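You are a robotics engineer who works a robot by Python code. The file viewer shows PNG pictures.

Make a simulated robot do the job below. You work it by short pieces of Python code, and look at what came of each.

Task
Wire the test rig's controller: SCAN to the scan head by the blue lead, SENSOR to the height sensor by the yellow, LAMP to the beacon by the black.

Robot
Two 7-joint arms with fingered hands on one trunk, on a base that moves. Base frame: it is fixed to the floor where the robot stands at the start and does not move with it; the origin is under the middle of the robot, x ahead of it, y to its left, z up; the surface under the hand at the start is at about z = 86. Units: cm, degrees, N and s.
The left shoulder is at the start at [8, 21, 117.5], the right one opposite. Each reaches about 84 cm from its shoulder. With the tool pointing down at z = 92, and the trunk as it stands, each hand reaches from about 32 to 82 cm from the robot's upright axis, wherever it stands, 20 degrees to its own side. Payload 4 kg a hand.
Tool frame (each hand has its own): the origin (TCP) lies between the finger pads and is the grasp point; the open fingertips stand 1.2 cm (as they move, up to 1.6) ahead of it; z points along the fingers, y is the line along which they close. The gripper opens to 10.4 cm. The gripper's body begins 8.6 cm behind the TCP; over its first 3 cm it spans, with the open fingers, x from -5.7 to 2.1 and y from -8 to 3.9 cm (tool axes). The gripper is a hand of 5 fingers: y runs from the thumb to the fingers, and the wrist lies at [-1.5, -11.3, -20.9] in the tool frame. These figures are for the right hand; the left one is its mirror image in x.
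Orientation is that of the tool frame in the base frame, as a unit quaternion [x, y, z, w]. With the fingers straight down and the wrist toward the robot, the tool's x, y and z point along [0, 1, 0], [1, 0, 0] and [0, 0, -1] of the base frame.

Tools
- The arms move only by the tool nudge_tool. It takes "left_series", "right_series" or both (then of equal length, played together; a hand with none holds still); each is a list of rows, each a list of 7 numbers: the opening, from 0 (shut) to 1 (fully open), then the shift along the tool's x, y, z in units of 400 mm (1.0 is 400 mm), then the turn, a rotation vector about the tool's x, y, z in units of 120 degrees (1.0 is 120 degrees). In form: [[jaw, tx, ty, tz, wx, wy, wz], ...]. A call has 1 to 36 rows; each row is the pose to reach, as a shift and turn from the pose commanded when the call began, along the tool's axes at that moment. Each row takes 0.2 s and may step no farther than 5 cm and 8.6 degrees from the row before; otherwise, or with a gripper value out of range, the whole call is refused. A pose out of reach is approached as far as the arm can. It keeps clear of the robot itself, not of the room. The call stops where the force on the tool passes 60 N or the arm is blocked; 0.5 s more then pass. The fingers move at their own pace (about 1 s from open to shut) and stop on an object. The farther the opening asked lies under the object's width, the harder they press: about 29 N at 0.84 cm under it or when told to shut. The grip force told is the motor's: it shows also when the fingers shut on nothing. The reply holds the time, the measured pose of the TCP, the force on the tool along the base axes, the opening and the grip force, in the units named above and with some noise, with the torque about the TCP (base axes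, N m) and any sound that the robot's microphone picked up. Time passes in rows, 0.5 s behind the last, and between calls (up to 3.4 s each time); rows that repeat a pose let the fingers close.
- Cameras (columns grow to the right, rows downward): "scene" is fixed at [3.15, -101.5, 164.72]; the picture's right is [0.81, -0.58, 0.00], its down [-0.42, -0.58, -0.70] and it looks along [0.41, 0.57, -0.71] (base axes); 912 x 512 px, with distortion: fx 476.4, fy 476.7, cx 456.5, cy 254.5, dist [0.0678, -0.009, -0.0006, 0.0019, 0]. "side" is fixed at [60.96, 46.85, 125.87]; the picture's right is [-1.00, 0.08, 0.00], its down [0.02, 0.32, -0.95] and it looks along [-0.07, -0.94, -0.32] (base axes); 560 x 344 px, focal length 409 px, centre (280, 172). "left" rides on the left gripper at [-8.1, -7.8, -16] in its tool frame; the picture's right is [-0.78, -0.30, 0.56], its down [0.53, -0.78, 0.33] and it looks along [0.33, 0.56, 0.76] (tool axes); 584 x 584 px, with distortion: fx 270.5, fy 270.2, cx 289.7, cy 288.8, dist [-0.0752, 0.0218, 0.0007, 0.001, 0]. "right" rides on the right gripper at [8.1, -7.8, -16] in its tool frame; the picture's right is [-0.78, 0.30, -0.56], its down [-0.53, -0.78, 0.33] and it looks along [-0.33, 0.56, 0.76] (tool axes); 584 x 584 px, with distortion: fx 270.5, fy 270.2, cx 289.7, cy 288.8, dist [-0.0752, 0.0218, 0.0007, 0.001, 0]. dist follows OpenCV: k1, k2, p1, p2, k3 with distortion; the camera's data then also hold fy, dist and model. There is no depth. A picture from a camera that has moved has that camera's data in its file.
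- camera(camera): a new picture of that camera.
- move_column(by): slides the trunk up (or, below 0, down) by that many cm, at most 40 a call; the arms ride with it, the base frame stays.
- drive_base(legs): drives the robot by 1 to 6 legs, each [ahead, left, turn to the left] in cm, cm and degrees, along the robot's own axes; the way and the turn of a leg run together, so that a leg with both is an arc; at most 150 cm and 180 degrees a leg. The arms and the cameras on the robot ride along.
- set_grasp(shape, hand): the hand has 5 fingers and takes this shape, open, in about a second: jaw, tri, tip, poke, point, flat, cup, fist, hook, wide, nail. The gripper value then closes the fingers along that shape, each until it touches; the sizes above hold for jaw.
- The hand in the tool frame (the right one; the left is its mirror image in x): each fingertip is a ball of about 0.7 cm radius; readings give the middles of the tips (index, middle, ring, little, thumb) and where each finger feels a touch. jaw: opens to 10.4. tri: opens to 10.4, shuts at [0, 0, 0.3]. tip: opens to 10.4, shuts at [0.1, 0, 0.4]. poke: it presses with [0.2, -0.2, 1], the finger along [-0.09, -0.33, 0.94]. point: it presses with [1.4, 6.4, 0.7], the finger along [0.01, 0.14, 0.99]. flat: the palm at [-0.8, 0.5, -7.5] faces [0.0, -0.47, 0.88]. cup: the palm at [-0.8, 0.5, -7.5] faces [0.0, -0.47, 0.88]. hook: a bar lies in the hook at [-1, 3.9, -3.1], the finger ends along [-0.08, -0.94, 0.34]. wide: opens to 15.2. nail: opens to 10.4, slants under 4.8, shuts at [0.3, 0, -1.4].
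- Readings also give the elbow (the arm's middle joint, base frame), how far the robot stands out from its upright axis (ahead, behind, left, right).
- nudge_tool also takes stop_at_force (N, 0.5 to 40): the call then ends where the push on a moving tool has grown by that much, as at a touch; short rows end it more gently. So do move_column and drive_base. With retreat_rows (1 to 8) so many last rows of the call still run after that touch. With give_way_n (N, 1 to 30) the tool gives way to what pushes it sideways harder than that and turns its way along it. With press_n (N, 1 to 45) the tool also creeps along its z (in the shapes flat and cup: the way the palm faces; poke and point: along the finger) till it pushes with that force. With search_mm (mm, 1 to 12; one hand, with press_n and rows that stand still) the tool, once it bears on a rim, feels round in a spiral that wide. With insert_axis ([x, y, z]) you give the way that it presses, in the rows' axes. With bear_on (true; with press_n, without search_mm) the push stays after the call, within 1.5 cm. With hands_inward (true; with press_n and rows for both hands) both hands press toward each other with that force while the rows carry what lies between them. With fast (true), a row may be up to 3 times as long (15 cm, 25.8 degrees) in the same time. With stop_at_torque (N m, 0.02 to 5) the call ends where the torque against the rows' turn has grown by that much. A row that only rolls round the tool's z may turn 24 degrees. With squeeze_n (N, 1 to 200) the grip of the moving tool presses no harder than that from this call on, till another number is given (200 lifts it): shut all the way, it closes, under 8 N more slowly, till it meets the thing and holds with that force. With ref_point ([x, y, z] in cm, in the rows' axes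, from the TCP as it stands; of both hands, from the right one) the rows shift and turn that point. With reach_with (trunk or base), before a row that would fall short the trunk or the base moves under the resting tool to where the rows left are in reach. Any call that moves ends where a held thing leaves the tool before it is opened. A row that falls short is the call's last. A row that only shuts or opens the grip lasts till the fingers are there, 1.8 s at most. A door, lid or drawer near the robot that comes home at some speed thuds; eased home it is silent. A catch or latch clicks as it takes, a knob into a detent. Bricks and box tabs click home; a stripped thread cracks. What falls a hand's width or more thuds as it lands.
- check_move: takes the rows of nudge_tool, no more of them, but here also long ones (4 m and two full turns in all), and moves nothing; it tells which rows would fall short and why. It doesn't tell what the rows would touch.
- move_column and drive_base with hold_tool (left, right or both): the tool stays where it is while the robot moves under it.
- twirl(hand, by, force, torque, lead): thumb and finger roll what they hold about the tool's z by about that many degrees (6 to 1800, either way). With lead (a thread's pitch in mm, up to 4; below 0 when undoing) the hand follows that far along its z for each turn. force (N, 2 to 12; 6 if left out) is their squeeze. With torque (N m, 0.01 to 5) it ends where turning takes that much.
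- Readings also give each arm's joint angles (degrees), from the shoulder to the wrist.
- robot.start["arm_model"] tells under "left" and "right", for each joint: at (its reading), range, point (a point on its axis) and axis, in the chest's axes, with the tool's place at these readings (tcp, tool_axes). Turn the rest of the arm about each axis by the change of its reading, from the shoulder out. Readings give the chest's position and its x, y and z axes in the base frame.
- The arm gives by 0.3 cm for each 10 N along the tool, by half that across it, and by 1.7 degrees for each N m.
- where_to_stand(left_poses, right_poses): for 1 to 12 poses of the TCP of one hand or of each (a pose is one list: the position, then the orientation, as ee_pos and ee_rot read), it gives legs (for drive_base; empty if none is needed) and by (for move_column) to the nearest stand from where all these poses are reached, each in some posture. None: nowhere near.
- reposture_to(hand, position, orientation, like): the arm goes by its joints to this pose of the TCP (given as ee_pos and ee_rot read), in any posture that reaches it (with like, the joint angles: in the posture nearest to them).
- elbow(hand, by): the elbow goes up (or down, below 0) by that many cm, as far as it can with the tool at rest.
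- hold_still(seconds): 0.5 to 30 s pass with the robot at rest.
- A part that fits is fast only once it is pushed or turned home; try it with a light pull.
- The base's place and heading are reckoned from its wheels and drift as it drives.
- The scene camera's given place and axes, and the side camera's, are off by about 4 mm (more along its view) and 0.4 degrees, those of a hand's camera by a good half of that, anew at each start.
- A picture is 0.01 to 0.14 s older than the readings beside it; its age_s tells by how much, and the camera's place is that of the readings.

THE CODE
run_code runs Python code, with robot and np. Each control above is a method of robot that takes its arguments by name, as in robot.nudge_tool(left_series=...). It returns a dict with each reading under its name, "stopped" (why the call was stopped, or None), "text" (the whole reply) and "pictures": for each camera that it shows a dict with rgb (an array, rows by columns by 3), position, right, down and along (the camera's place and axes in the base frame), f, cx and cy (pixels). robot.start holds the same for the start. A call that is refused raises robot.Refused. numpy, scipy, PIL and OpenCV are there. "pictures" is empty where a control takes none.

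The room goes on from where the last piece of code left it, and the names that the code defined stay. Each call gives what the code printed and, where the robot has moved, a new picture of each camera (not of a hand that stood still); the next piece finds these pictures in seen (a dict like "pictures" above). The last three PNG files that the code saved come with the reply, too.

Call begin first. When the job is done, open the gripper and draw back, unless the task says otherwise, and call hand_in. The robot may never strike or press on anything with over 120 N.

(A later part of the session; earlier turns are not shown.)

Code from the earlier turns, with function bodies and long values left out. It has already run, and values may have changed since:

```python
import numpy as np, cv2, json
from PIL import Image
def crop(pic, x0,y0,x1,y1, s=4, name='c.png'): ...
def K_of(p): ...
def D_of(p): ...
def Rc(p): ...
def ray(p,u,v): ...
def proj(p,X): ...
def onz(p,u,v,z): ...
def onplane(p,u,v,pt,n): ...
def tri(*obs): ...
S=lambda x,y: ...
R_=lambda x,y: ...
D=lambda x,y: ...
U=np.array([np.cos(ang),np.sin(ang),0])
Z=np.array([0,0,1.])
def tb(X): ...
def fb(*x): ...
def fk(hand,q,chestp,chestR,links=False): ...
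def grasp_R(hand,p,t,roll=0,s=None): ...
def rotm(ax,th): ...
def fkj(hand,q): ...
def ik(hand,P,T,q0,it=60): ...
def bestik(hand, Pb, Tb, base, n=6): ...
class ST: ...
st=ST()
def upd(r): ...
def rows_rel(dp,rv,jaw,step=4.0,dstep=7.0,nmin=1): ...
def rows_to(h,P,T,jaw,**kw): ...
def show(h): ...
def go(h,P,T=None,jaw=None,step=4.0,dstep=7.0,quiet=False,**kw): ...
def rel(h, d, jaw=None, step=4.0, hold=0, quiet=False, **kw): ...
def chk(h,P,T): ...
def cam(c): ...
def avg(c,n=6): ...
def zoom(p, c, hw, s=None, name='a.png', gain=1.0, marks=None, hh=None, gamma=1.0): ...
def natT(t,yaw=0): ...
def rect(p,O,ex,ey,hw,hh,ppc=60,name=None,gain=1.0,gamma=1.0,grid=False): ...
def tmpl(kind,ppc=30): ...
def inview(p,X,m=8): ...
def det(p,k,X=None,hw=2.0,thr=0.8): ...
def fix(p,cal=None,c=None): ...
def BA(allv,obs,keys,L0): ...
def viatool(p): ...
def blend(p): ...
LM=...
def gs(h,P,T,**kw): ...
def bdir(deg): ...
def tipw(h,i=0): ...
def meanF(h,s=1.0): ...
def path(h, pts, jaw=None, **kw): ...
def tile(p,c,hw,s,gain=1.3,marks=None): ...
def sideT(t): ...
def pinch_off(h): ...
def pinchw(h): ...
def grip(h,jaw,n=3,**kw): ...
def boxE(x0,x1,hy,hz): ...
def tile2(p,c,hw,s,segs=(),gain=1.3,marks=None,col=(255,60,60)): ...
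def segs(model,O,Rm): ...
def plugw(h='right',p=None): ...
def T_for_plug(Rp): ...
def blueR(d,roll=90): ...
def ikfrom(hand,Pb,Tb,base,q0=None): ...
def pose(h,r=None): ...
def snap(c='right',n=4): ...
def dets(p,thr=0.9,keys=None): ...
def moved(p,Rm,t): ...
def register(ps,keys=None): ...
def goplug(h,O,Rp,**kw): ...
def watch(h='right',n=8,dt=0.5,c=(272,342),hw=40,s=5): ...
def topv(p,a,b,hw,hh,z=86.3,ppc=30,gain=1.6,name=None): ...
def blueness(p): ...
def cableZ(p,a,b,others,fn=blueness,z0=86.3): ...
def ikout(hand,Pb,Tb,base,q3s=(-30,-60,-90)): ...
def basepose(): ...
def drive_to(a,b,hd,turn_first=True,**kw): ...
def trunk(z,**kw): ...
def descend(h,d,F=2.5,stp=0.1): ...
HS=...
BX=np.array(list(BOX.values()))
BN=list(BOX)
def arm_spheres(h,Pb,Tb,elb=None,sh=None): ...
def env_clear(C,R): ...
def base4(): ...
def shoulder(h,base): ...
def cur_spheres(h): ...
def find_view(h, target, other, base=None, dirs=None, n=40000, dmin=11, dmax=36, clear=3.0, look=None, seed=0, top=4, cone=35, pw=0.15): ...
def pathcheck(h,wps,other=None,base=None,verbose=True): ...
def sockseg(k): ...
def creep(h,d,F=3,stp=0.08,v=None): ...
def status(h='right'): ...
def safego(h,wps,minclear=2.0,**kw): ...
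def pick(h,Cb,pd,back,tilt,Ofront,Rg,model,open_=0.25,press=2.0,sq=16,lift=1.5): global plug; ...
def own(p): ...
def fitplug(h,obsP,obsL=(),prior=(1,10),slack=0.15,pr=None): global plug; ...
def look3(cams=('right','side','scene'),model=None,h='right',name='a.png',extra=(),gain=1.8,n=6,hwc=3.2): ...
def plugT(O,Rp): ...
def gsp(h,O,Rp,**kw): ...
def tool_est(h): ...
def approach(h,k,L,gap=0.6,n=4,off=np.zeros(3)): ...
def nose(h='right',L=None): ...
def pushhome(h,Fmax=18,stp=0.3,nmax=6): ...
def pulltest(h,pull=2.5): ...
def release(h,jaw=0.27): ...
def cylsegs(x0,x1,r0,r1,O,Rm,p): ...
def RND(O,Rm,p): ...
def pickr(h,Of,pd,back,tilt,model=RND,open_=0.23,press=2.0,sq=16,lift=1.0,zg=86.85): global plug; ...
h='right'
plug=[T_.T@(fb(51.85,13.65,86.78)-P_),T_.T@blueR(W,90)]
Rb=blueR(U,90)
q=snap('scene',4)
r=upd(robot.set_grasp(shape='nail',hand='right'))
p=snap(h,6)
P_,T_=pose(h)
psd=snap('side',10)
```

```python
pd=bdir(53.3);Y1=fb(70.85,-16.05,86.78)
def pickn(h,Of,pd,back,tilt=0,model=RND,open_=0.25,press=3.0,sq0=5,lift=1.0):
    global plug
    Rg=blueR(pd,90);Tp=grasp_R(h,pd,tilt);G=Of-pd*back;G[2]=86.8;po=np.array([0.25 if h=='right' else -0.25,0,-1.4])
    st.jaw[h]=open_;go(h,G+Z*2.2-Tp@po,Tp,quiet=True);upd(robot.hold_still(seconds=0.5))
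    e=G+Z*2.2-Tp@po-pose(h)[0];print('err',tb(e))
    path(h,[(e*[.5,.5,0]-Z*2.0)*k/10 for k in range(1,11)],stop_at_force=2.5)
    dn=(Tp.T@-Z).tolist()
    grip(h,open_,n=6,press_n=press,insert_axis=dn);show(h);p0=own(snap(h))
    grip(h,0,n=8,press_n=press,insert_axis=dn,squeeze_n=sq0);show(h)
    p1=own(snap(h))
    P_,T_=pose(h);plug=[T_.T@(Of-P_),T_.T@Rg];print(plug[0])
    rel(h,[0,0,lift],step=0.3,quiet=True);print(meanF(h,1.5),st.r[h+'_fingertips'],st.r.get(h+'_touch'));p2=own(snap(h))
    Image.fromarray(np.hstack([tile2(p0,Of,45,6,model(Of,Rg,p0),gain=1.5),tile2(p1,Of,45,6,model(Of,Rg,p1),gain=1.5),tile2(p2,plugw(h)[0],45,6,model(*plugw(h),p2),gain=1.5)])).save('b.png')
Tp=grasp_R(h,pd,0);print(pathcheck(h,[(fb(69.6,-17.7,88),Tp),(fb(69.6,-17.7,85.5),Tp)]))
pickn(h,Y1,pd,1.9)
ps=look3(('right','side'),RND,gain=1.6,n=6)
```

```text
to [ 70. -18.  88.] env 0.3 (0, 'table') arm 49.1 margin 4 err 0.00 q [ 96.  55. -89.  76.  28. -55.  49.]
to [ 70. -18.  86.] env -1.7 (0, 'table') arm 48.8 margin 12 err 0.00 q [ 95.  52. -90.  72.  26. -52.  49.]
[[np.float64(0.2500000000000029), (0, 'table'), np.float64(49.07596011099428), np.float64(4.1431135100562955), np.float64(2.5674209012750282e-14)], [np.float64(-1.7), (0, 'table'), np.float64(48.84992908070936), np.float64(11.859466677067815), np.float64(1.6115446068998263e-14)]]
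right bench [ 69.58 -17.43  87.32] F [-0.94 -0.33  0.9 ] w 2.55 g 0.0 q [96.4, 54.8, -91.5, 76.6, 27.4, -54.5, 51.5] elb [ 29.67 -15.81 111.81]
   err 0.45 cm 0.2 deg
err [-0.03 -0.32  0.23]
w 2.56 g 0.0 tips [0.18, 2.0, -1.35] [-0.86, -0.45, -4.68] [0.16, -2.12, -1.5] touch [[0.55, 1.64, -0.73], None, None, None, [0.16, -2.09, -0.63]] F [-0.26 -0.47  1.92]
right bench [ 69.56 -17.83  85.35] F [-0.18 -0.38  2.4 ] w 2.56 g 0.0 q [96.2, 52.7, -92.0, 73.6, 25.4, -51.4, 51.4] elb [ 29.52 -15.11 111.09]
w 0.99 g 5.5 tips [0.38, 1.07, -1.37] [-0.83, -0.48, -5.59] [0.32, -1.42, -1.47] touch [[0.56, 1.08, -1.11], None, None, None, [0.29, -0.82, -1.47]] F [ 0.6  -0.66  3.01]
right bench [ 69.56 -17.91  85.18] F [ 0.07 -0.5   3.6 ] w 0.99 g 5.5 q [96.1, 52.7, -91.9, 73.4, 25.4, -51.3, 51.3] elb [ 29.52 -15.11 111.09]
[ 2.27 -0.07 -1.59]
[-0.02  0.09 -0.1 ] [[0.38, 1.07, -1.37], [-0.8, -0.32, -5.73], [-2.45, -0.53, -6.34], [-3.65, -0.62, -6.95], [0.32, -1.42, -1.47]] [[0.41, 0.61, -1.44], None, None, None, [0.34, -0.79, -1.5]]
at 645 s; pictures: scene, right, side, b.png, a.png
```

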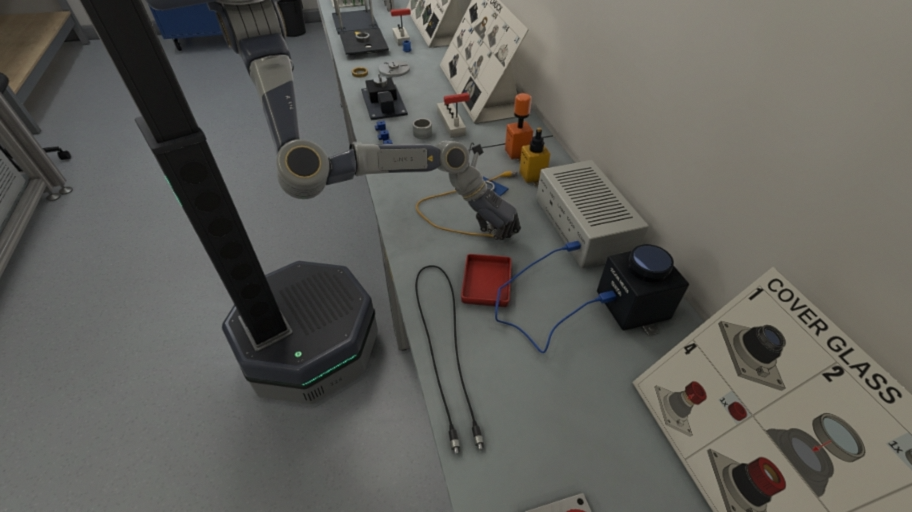

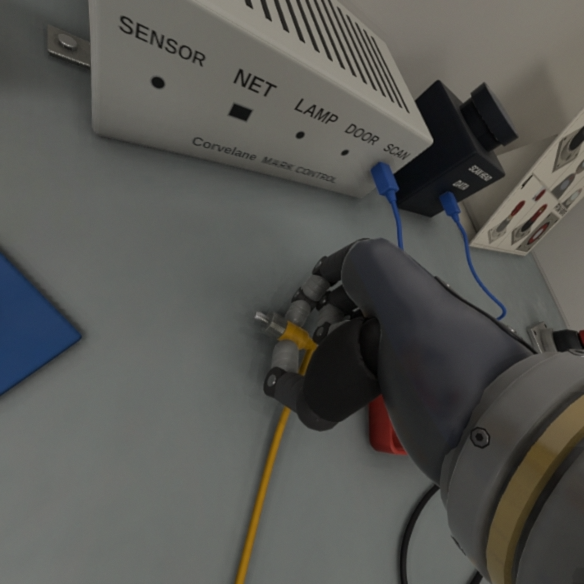

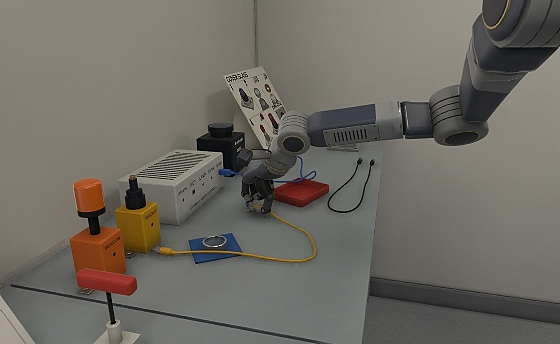

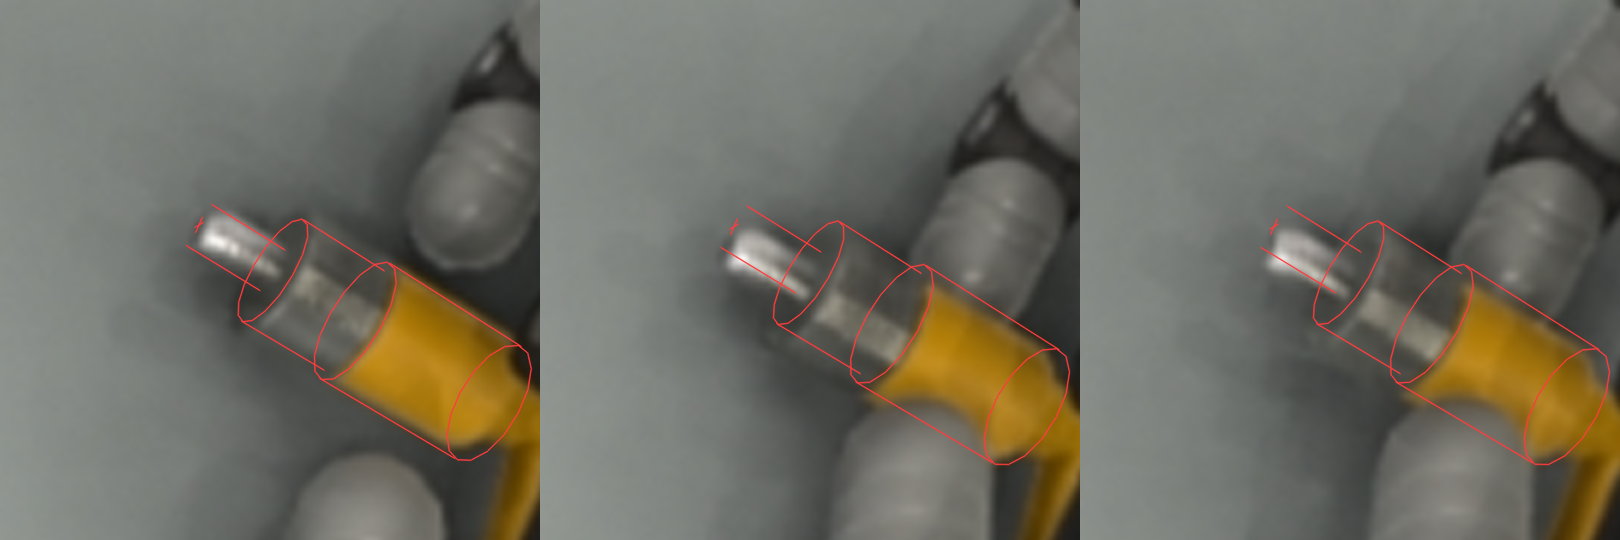

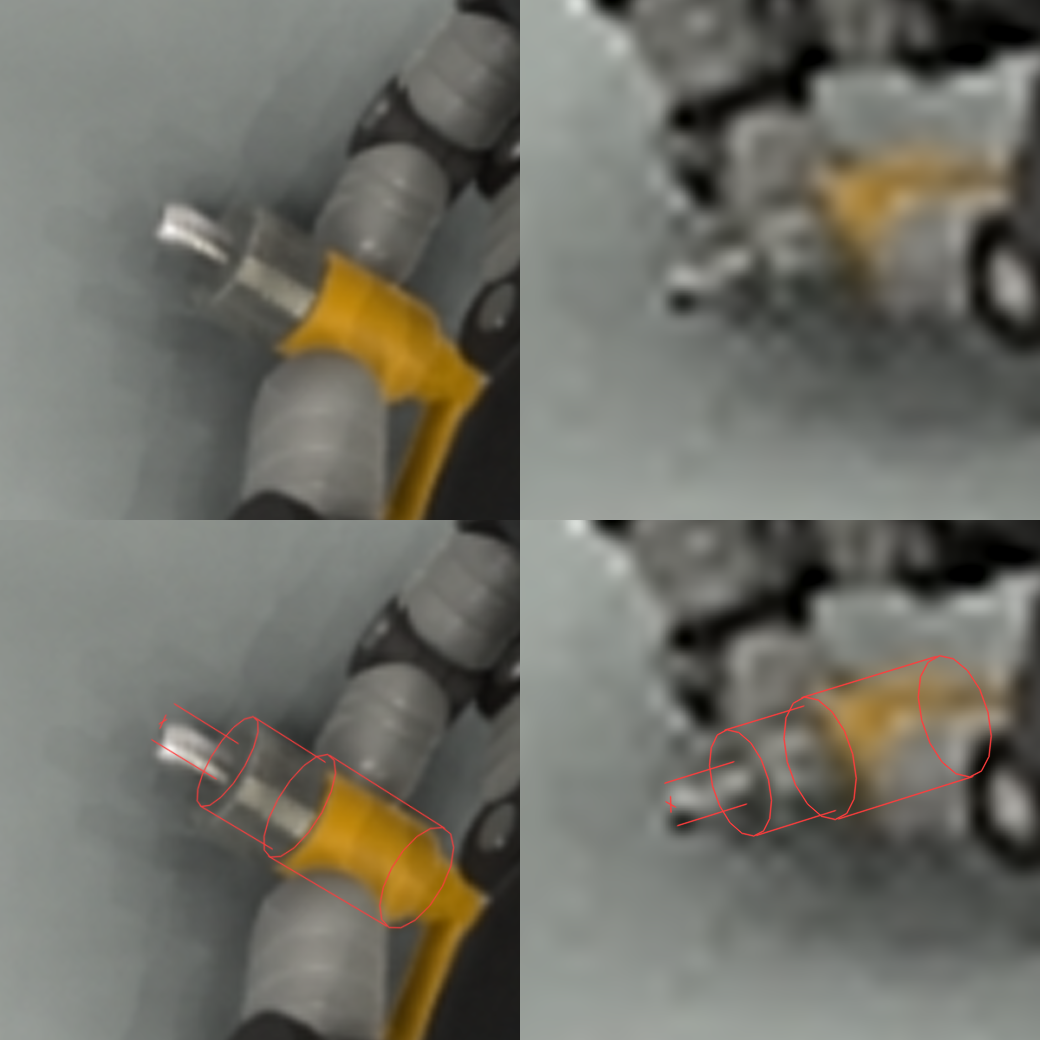

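```python
ims=[]
for sq in(8,12,16):
    grip(h,0,n=4,squeeze_n=sq);upd(robot.hold_still(seconds=2));print(sq,st.r['right_fingertips'][0],st.r['right_fingertips'][4],st.r['right_touch'],st.r['right_gripper_force'])
    p=own(snap(h,3));ims.append(tile2(p,plugw(h)[0]-plugw(h)[1][:,0]*1.0,45,6,RND(*plugw(h),p),gain=1.8))
Image.fromarray(np.hstack(ims)).save('b.png')
```

```text
w 0.81 g 7.4 tips [0.4, 1.02, -1.42] [-0.81, -0.23, -5.82] [0.32, -1.42, -1.47] touch [[0.47, 0.6, -1.4], None, None, None, [0.23, -0.75, -1.48]] F [-0.04  0.3  -0.16]
8 [0.4, 1.02, -1.42] [0.32, -1.42, -1.47] [[0.47, 0.58, -1.37], None, None, None, [0.27, -0.79, -1.53]] 7.9
w 0.7 g 12.0 tips [0.36, 1.07, -1.39] [-0.81, -0.23, -5.82] [0.4, -1.37, -1.52] touch [[0.24, 0.55, -1.44], None, None, None, [0.46, -0.74, -1.52]] F [ 0.01  0.   -0.1 ]
12 [0.36, 1.07, -1.39] [0.4, -1.37, -1.52] [[0.32, 0.53, -1.37], None, None, None, [0.38, -0.87, -1.44]] 11.9
w 0.67 g 15.3 tips [0.35, 0.86, -1.37] [-0.81, -0.23, -5.82] [0.29, -1.29, -1.41] touch [[0.35, 0.49, -1.45], None, None, None, [0.29, -0.8, -1.37]] F [-0.12  0.36  0.04]
16 [0.35, 0.86, -1.37] [0.3, -1.24, -1.52] [[0.28, 0.51, -1.41], None, None, None, [0.32, -0.77, -1.38]] 15.8
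at 653 s; pictures: scene, side, b.png
```

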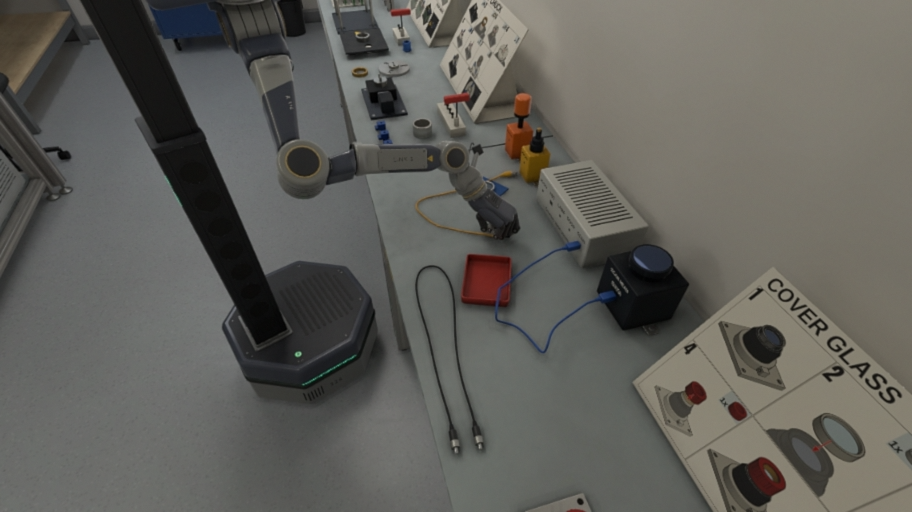

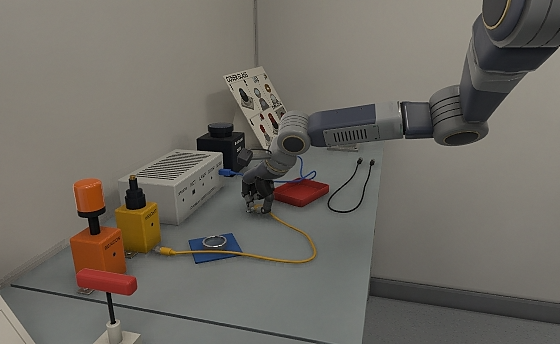

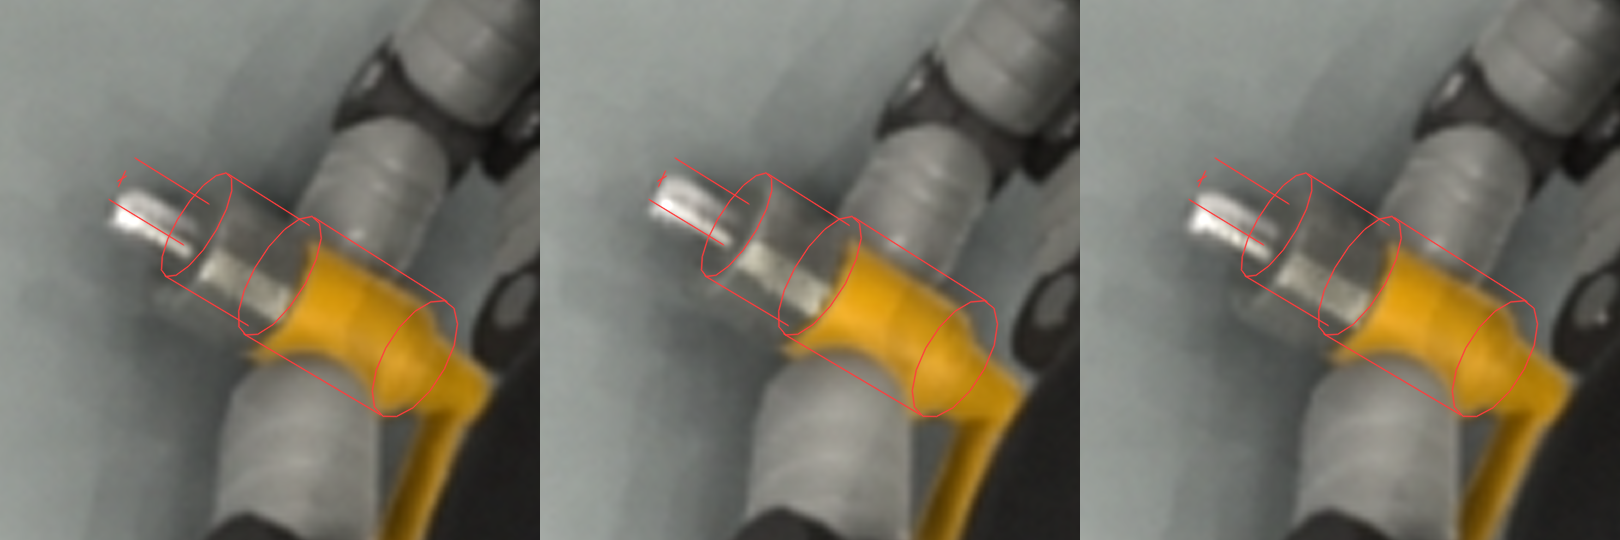

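```python
def pinpix(p,c,r=9):
    g=p['rgb'].astype(float).mean(2);x,y=int(c[0]),int(c[1]);w=g[y-r:y+r+1,x-r:x+r+1];w=np.clip(w-np.median(w)-0.4*(w.max()-np.median(w)),0,None)
    yy,xx=np.mgrid[y-r:y+r+1,x-r:x+r+1];return np.array([(w*xx).sum(),(w*yy).sum()])/w.sum()
for sq in(16,10):
    grip(h,0,n=3,squeeze_n=sq);o=[]
    for k in range(6):
        upd(robot.hold_still(seconds=0.53));o.append(pinpix(snap(h,1),(260,317)))
    print(sq,np.array(o).T)
```

```text
w 0.67 g 16.0 tips [0.35, 0.86, -1.37] [-0.81, -0.23, -5.82] [0.36, -1.28, -1.51] touch [[0.43, 0.42, -1.37], None, None, None, [0.39, -0.75, -1.51]] F [-0.08  0.28 -0.46]
16 [[257.97 258.   258.02 258.01 255.61 257.24]
 [314.13 314.11 314.13 314.11 326.   315.84]]
w 0.67 g 10.5 tips [0.39, 0.85, -1.21] [-0.81, -0.23, -5.82] [0.5, -1.42, -1.54] touch [[0.34, 0.48, -1.38], None, None, None, [0.42, -0.79, -1.46]] F [ 0.08 -0.29 -0.31]
10 [[257.69 257.08 257.23 257.17 257.21 257.1 ]
 [312.47 314.15 314.3  314.24 314.29 314.24]]
at 661 s; pictures: scene, side
```

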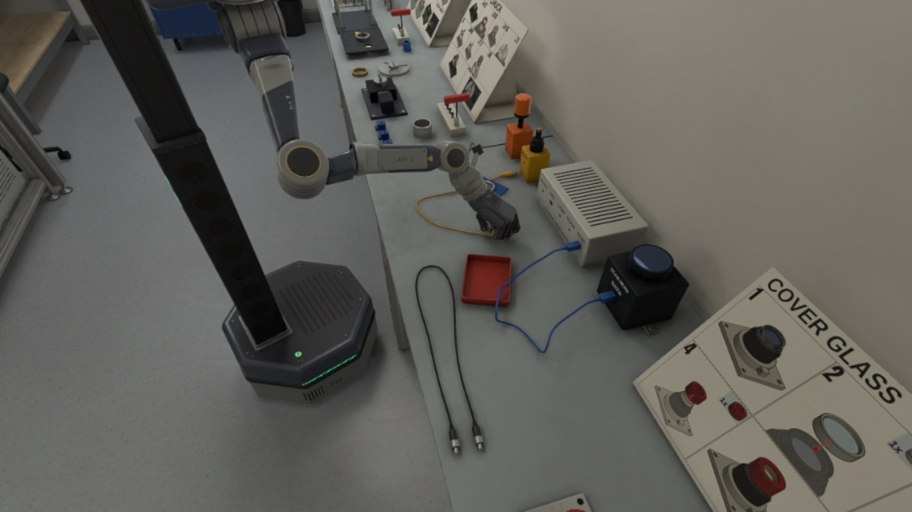

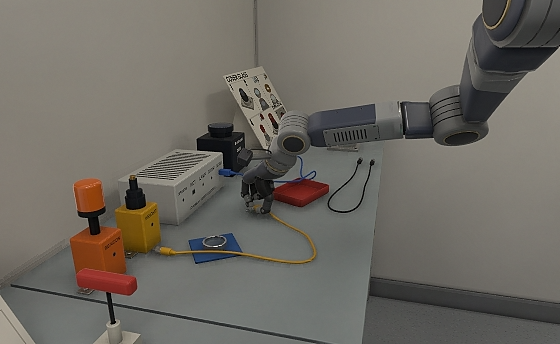

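```python
for sq in(7,):
    grip(h,0,n=3,squeeze_n=sq);o=[]
    for k in range(16):
        upd(robot.hold_still(seconds=0.5));o.append(pinpix(snap(h,1),(260,317)))
    print(sq,np.array(o).T.round(1))
ps=look3(('right','side'),RND,gain=1.6,n=6)
```

```text
w 0.72 g 7.4 tips [0.35, 0.97, -1.35] [-0.81, -0.23, -5.82] [0.37, -1.36, -1.52] touch [[0.45, 0.49, -1.38], None, None, None, [0.44, -0.81, -1.36]] F [ 0.34  0.22 -0.09]
7 [[257.1 257.1 257.1 257.1 257.1 257.  257.1 257.1 257.1 257.1 257.1 256.9 257.  257.  256.9 257. ]
 [314.5 314.5 314.5 314.5 314.5 314.5 314.5 314.5 314.5 314.5 314.5 314.5 315.1 315.1 315.1 315.1]]
at 670 s; pictures: scene, side, a.png
```

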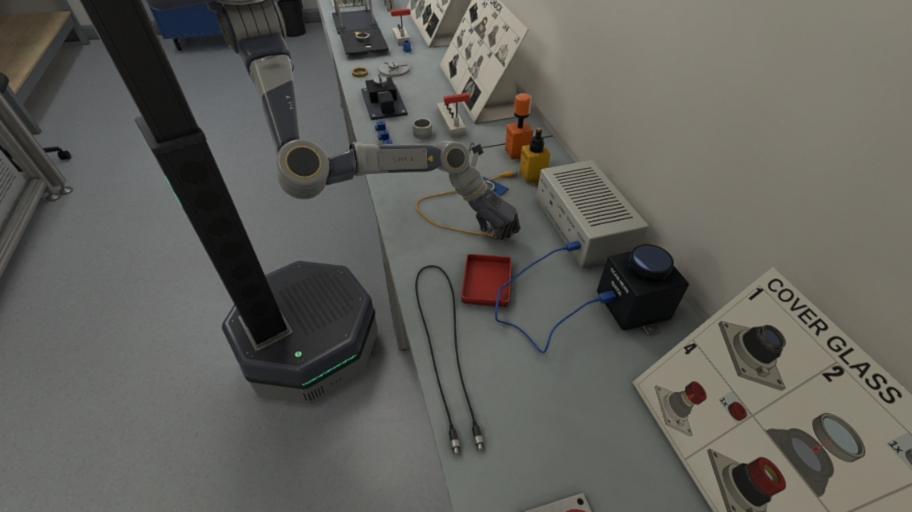

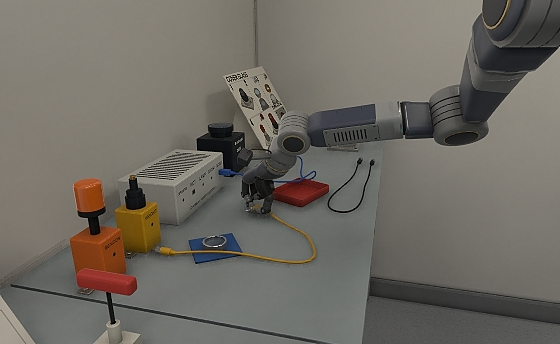

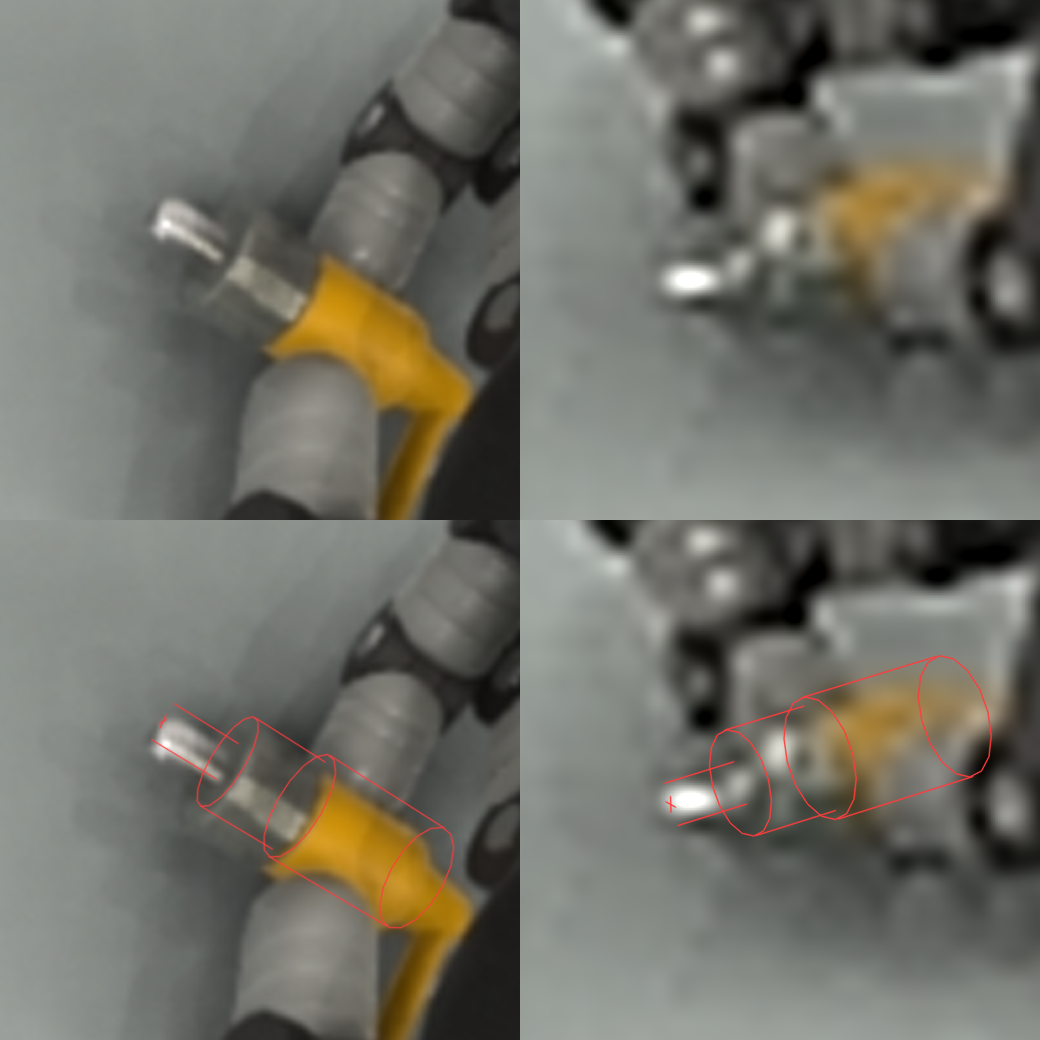

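```python
O,Rm=plugw(h)
goplug(h,fb(72,-14,88.2),blueR(bdir(25),90),step=0.8,dstep=3,quiet=True);pa=snap(h,4);print(pinpix(pa,(260,317)))
register([pa],keys=['SENSOR','NET','LAMP','DOOR'])
goplug(h,fb(74,-10.5,88.6),Rb,step=0.8,dstep=3,quiet=True);print(pinpix(snap(h,1),(260,317)))
pa=gsp(h,LM['SENSOR']-U*8.5,Rb);print(pinpix(pa,(260,317)));show(h)
ps=look3(('right','side','scene'),RND,gain=1.6,n=8)
```

```text
[259.1  316.95]
reg [ 0.05 -0.03 -0.15 -0.02] rms 0.0756175840651946 [['SENSOR', 'NET', 'LAMP', 'DOOR']]
[257.69 315.94]
[258.52 316.35]
right bench [ 73.01 -10.03  89.45] F [ 0.54 -0.34 -0.1 ] w 0.73 g 7.1 q [61.1, 52.9, -70.3, 62.0, 12.6, -96.4, 104.3] elb [ 42.39  -8.5  110.37]
at 676 s; pictures: scene, right, side, a.png
```

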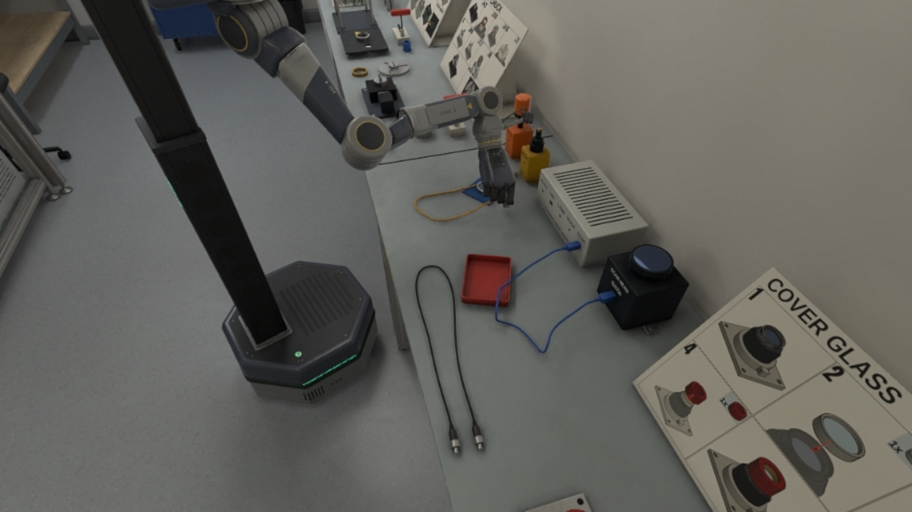

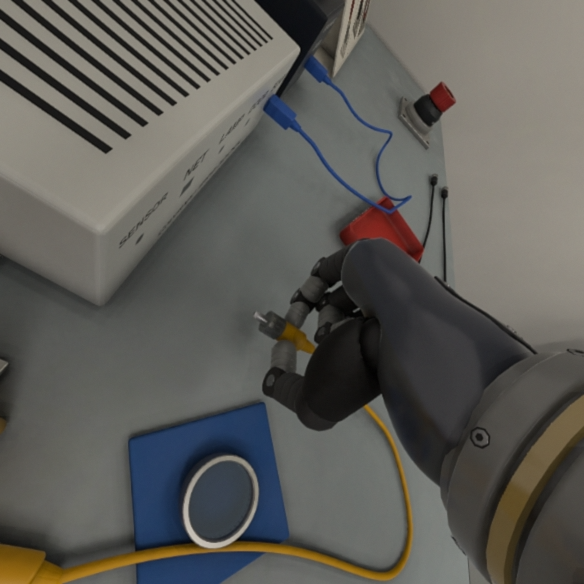

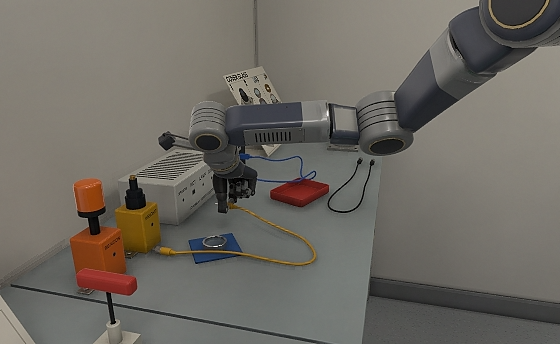

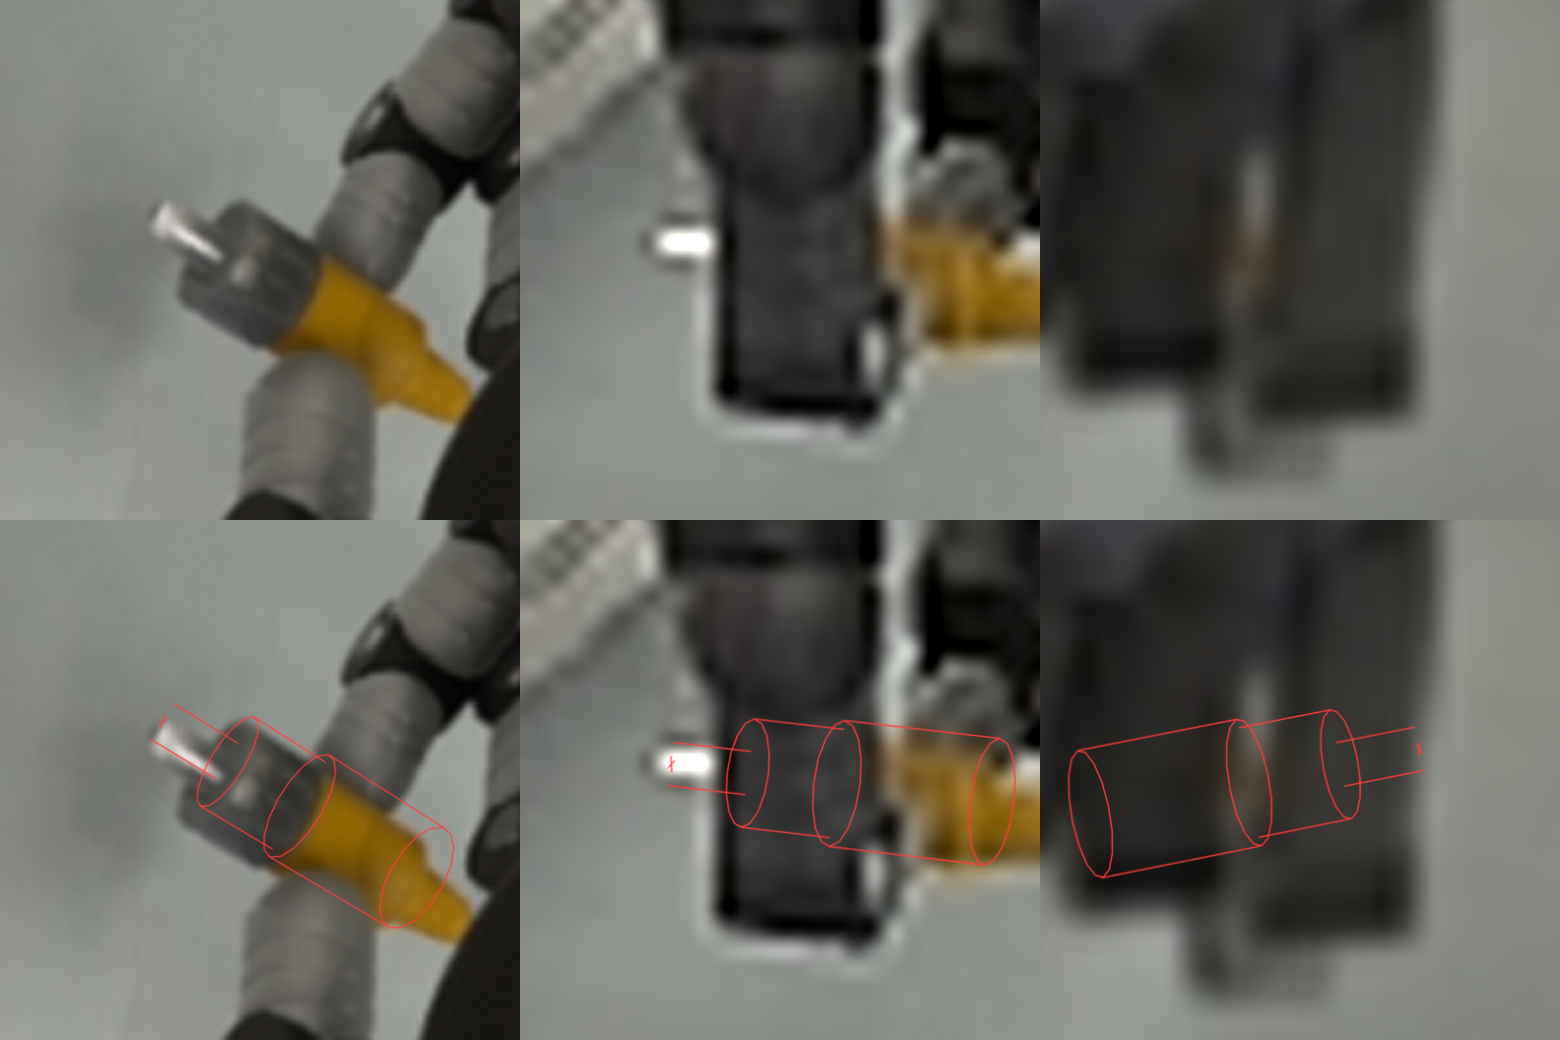

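```python
pr=own(ps[0]);psd=ps[1]
zr=zoom(pr,np.array([284.,333.]),38,11,'a.png',1.9)
zs=zoom(psd,plugw(h)[0]-U*1.5,24,20,'b.png',1.2,hh=16)
pa=ps[0]
Image.fromarray(np.hstack([tile2(pa,LM[k],25,10,sockseg(k),gain=1.5) for k in('SENSOR','NET')]+[tile2(psd,LM['SENSOR'],25,10,sockseg('SENSOR'),gain=1.2)])).save('c.png')
```

```text
a.png origin 246 295 scale 11
b.png origin 202 188 scale 20
at 676 s; pictures: a.png, b.png, c.png
```

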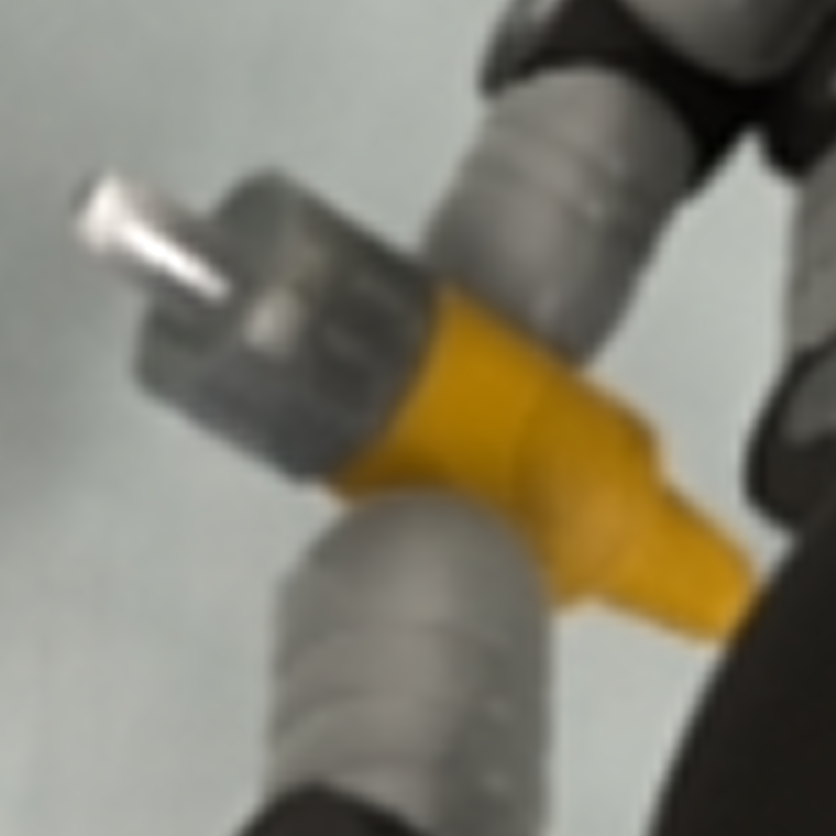

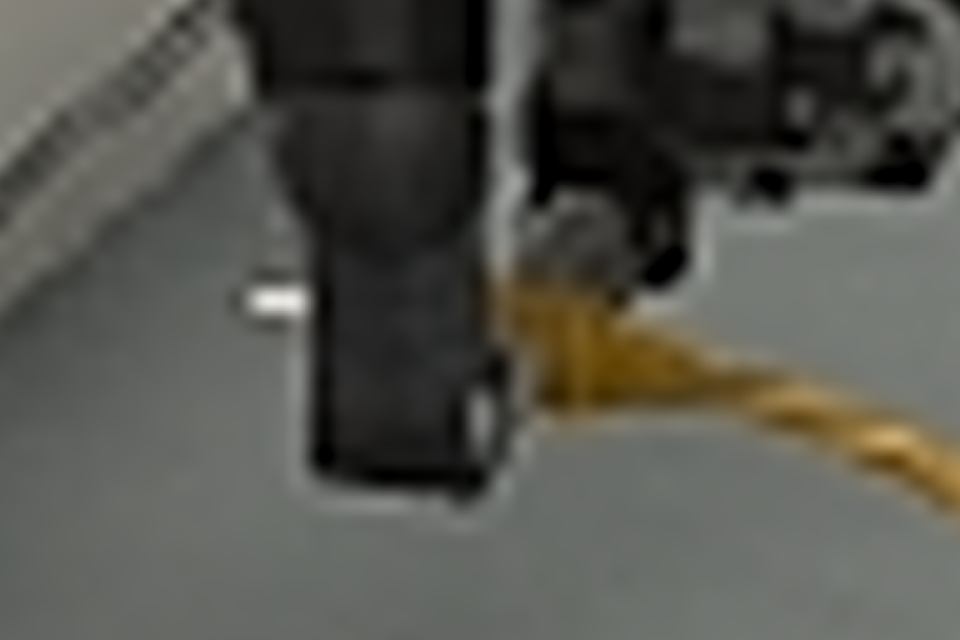

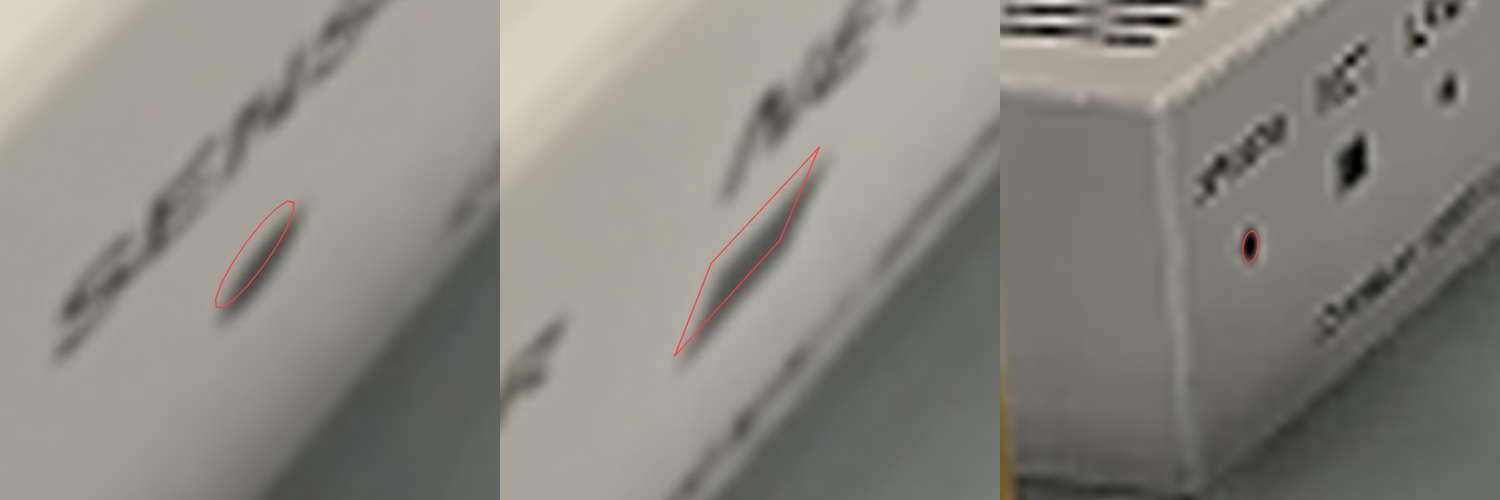

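```python
fitplug(h,[((0.95,0,0),zr(95,207)),((0,0,0),zr(204,274)),((0.95,0,0),zs(245,303))],[((0,0,0),(-4,0,0),zr(733,605)),((0,0,0),(-4,0,0),zr(605,516)),((0,0,0),(-4,0,0),zs(575,350)),((0,0,0),(-4,0,0),zs(685,374))],prior=(0.5,6),slack=0.1)
pb=gsp(h,LM['SENSOR']-U*7.5,Rb);register([pa,pb],keys=['SENSOR','NET'])
pa=gsp(h,LM['SENSOR']-U*6.5,Rb);show(h)
E=approach(h,'SENSOR',0.95,gap=0.6,n=5);print(E.mean(0))
ps=look3(('right','side'),RND,gain=1.5,n=8,extra=sockseg('SENSOR'));print(pinpix(ps[0],(260,317)))
```

```text
delta [ 0.06 -0.21 -0.01 -0.    1.16  3.17 -0.01  0.01 -0.02] rms 0.6537656813416913 
 [ 2.32 -0.28 -1.6 ] [ 1.   -0.02 -0.05] [-0.05  0.01 -1.  ]
reg [0. 0. 0. 0.] rms 0.0 [[], []]
right bench [ 74.96 -10.17  89.72] F [-0.73 -0.05  0.6 ] w 0.73 g 7.3 q [54.0, 57.2, -67.5, 50.8, 15.2, -95.9, 102.2] elb [ 45.44  -7.24 112.3 ]
[[-0.74  0.07  0.09]
 [-0.67 -0.07  0.03]
 [-0.72 -0.02  0.04]
 [-0.67 -0.03  0.13]
 [-0.58 -0.06  0.04]
 [-0.71  0.11  0.13]]
[-0.68  0.    0.08]
[252.39 325.17]
at 685 s; pictures: scene, right, side, a.png
```

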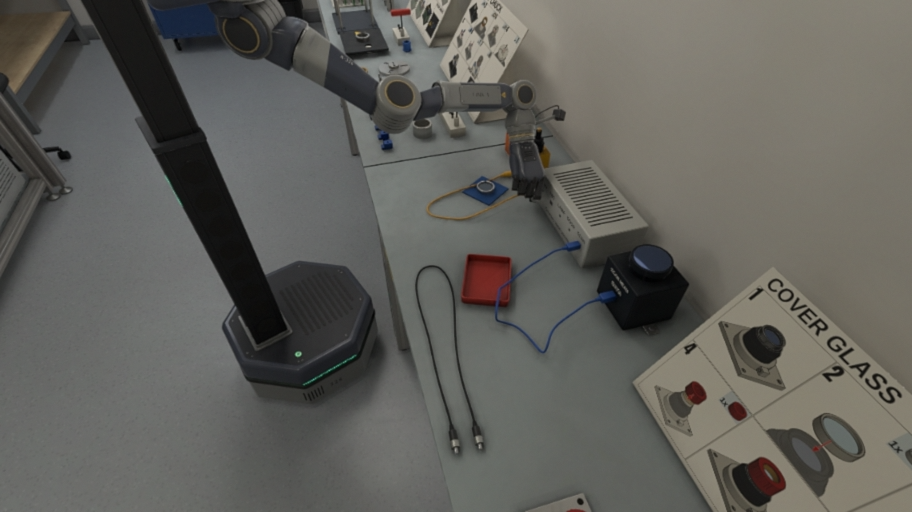

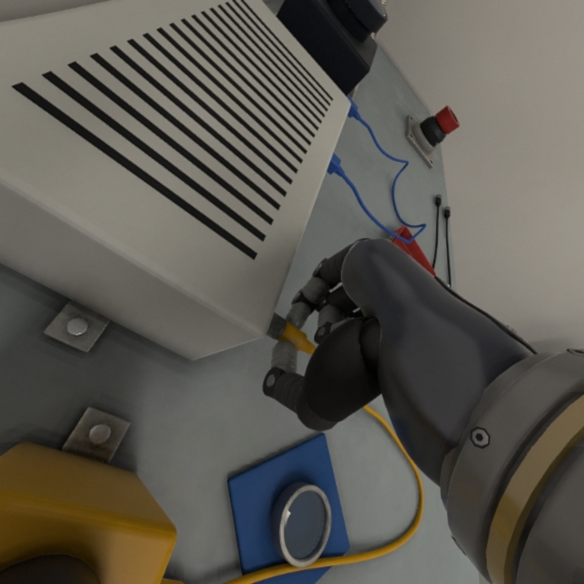

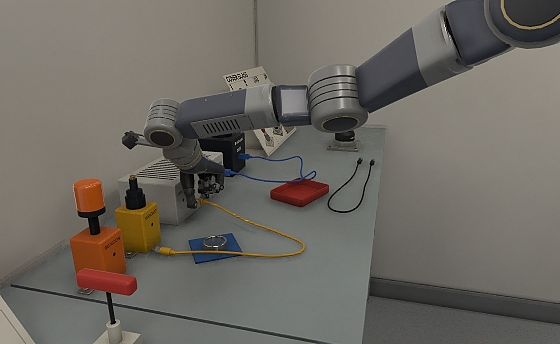

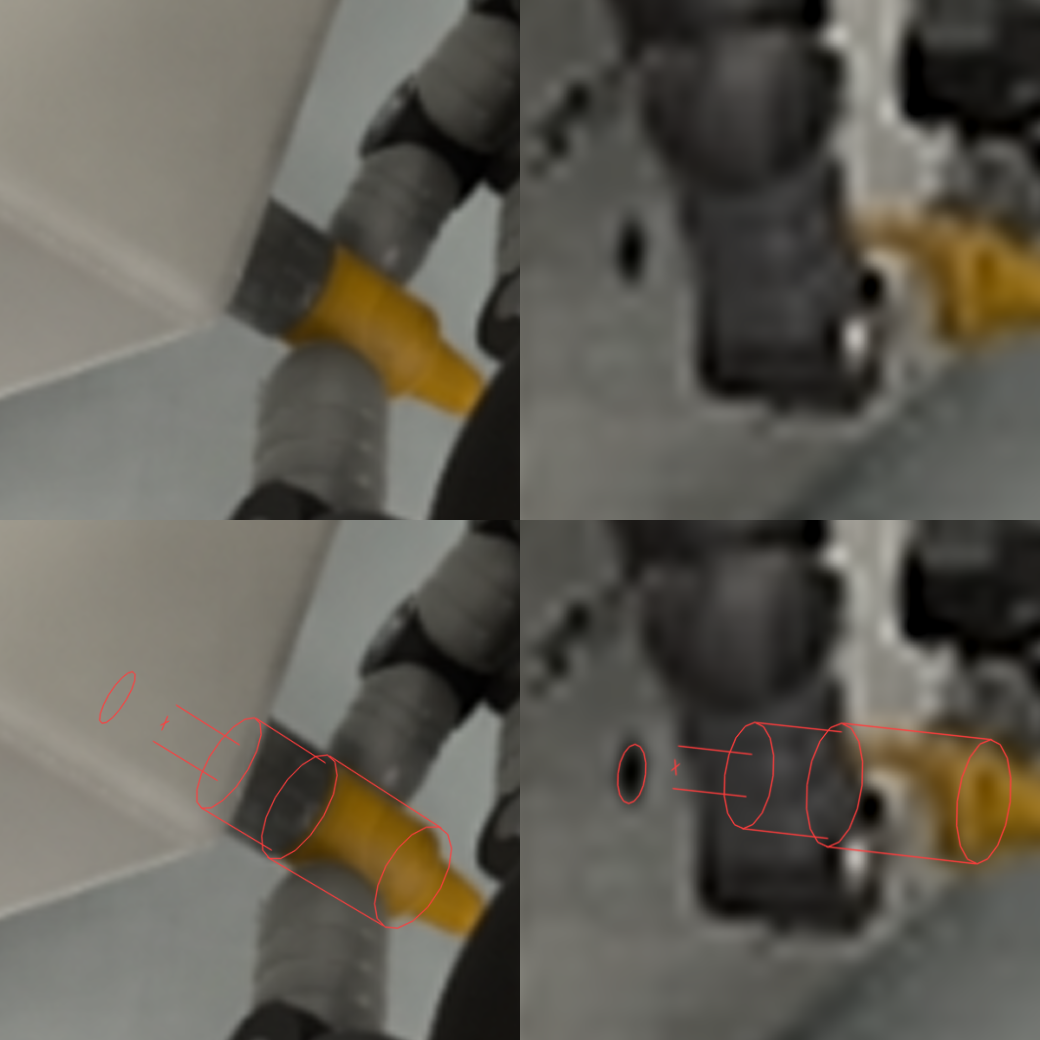

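```python
rel(h,[0,0.02,-0.09],step=0.05,quiet=True);status(h)
r=creep(h,1.1,F=2,stp=0.05);print(r['text'][-300:] if 'heard' in r['text'] else '');status(h);print(st.r['right_touch'])
ps=look3(('right','side'),RND,gain=1.6,n=6,extra=sockseg('SENSOR'))
```

```text
F [0.07 0.14 0.16] M [-0.01  0.01  0.05] nose [83.2  -9.96 91.23] tips [ 0.3   0.98 -1.33] [-0.81 -0.23 -5.82] [ 0.3  -1.33 -1.6 ] w 0.73
STOPPED: stopped in row 22 (right hand): the force on the tool changed by as much as was asked; the commanded pose now lies on the row's line, as far along as the tool got

F [-1.66  0.28 -0.06] M [ 0.03 -0.01  0.02] nose [ 84.12 -10.06  91.1 ] tips [ 0.28  0.97 -1.45] [-0.81 -0.23 -5.82] [ 0.26 -1.38 -1.51] w 0.8
[[0.3, 0.48, -1.44], None, None, None, [0.29, -0.8, -1.46]]
at 693 s; pictures: scene, right, side, a.png
```

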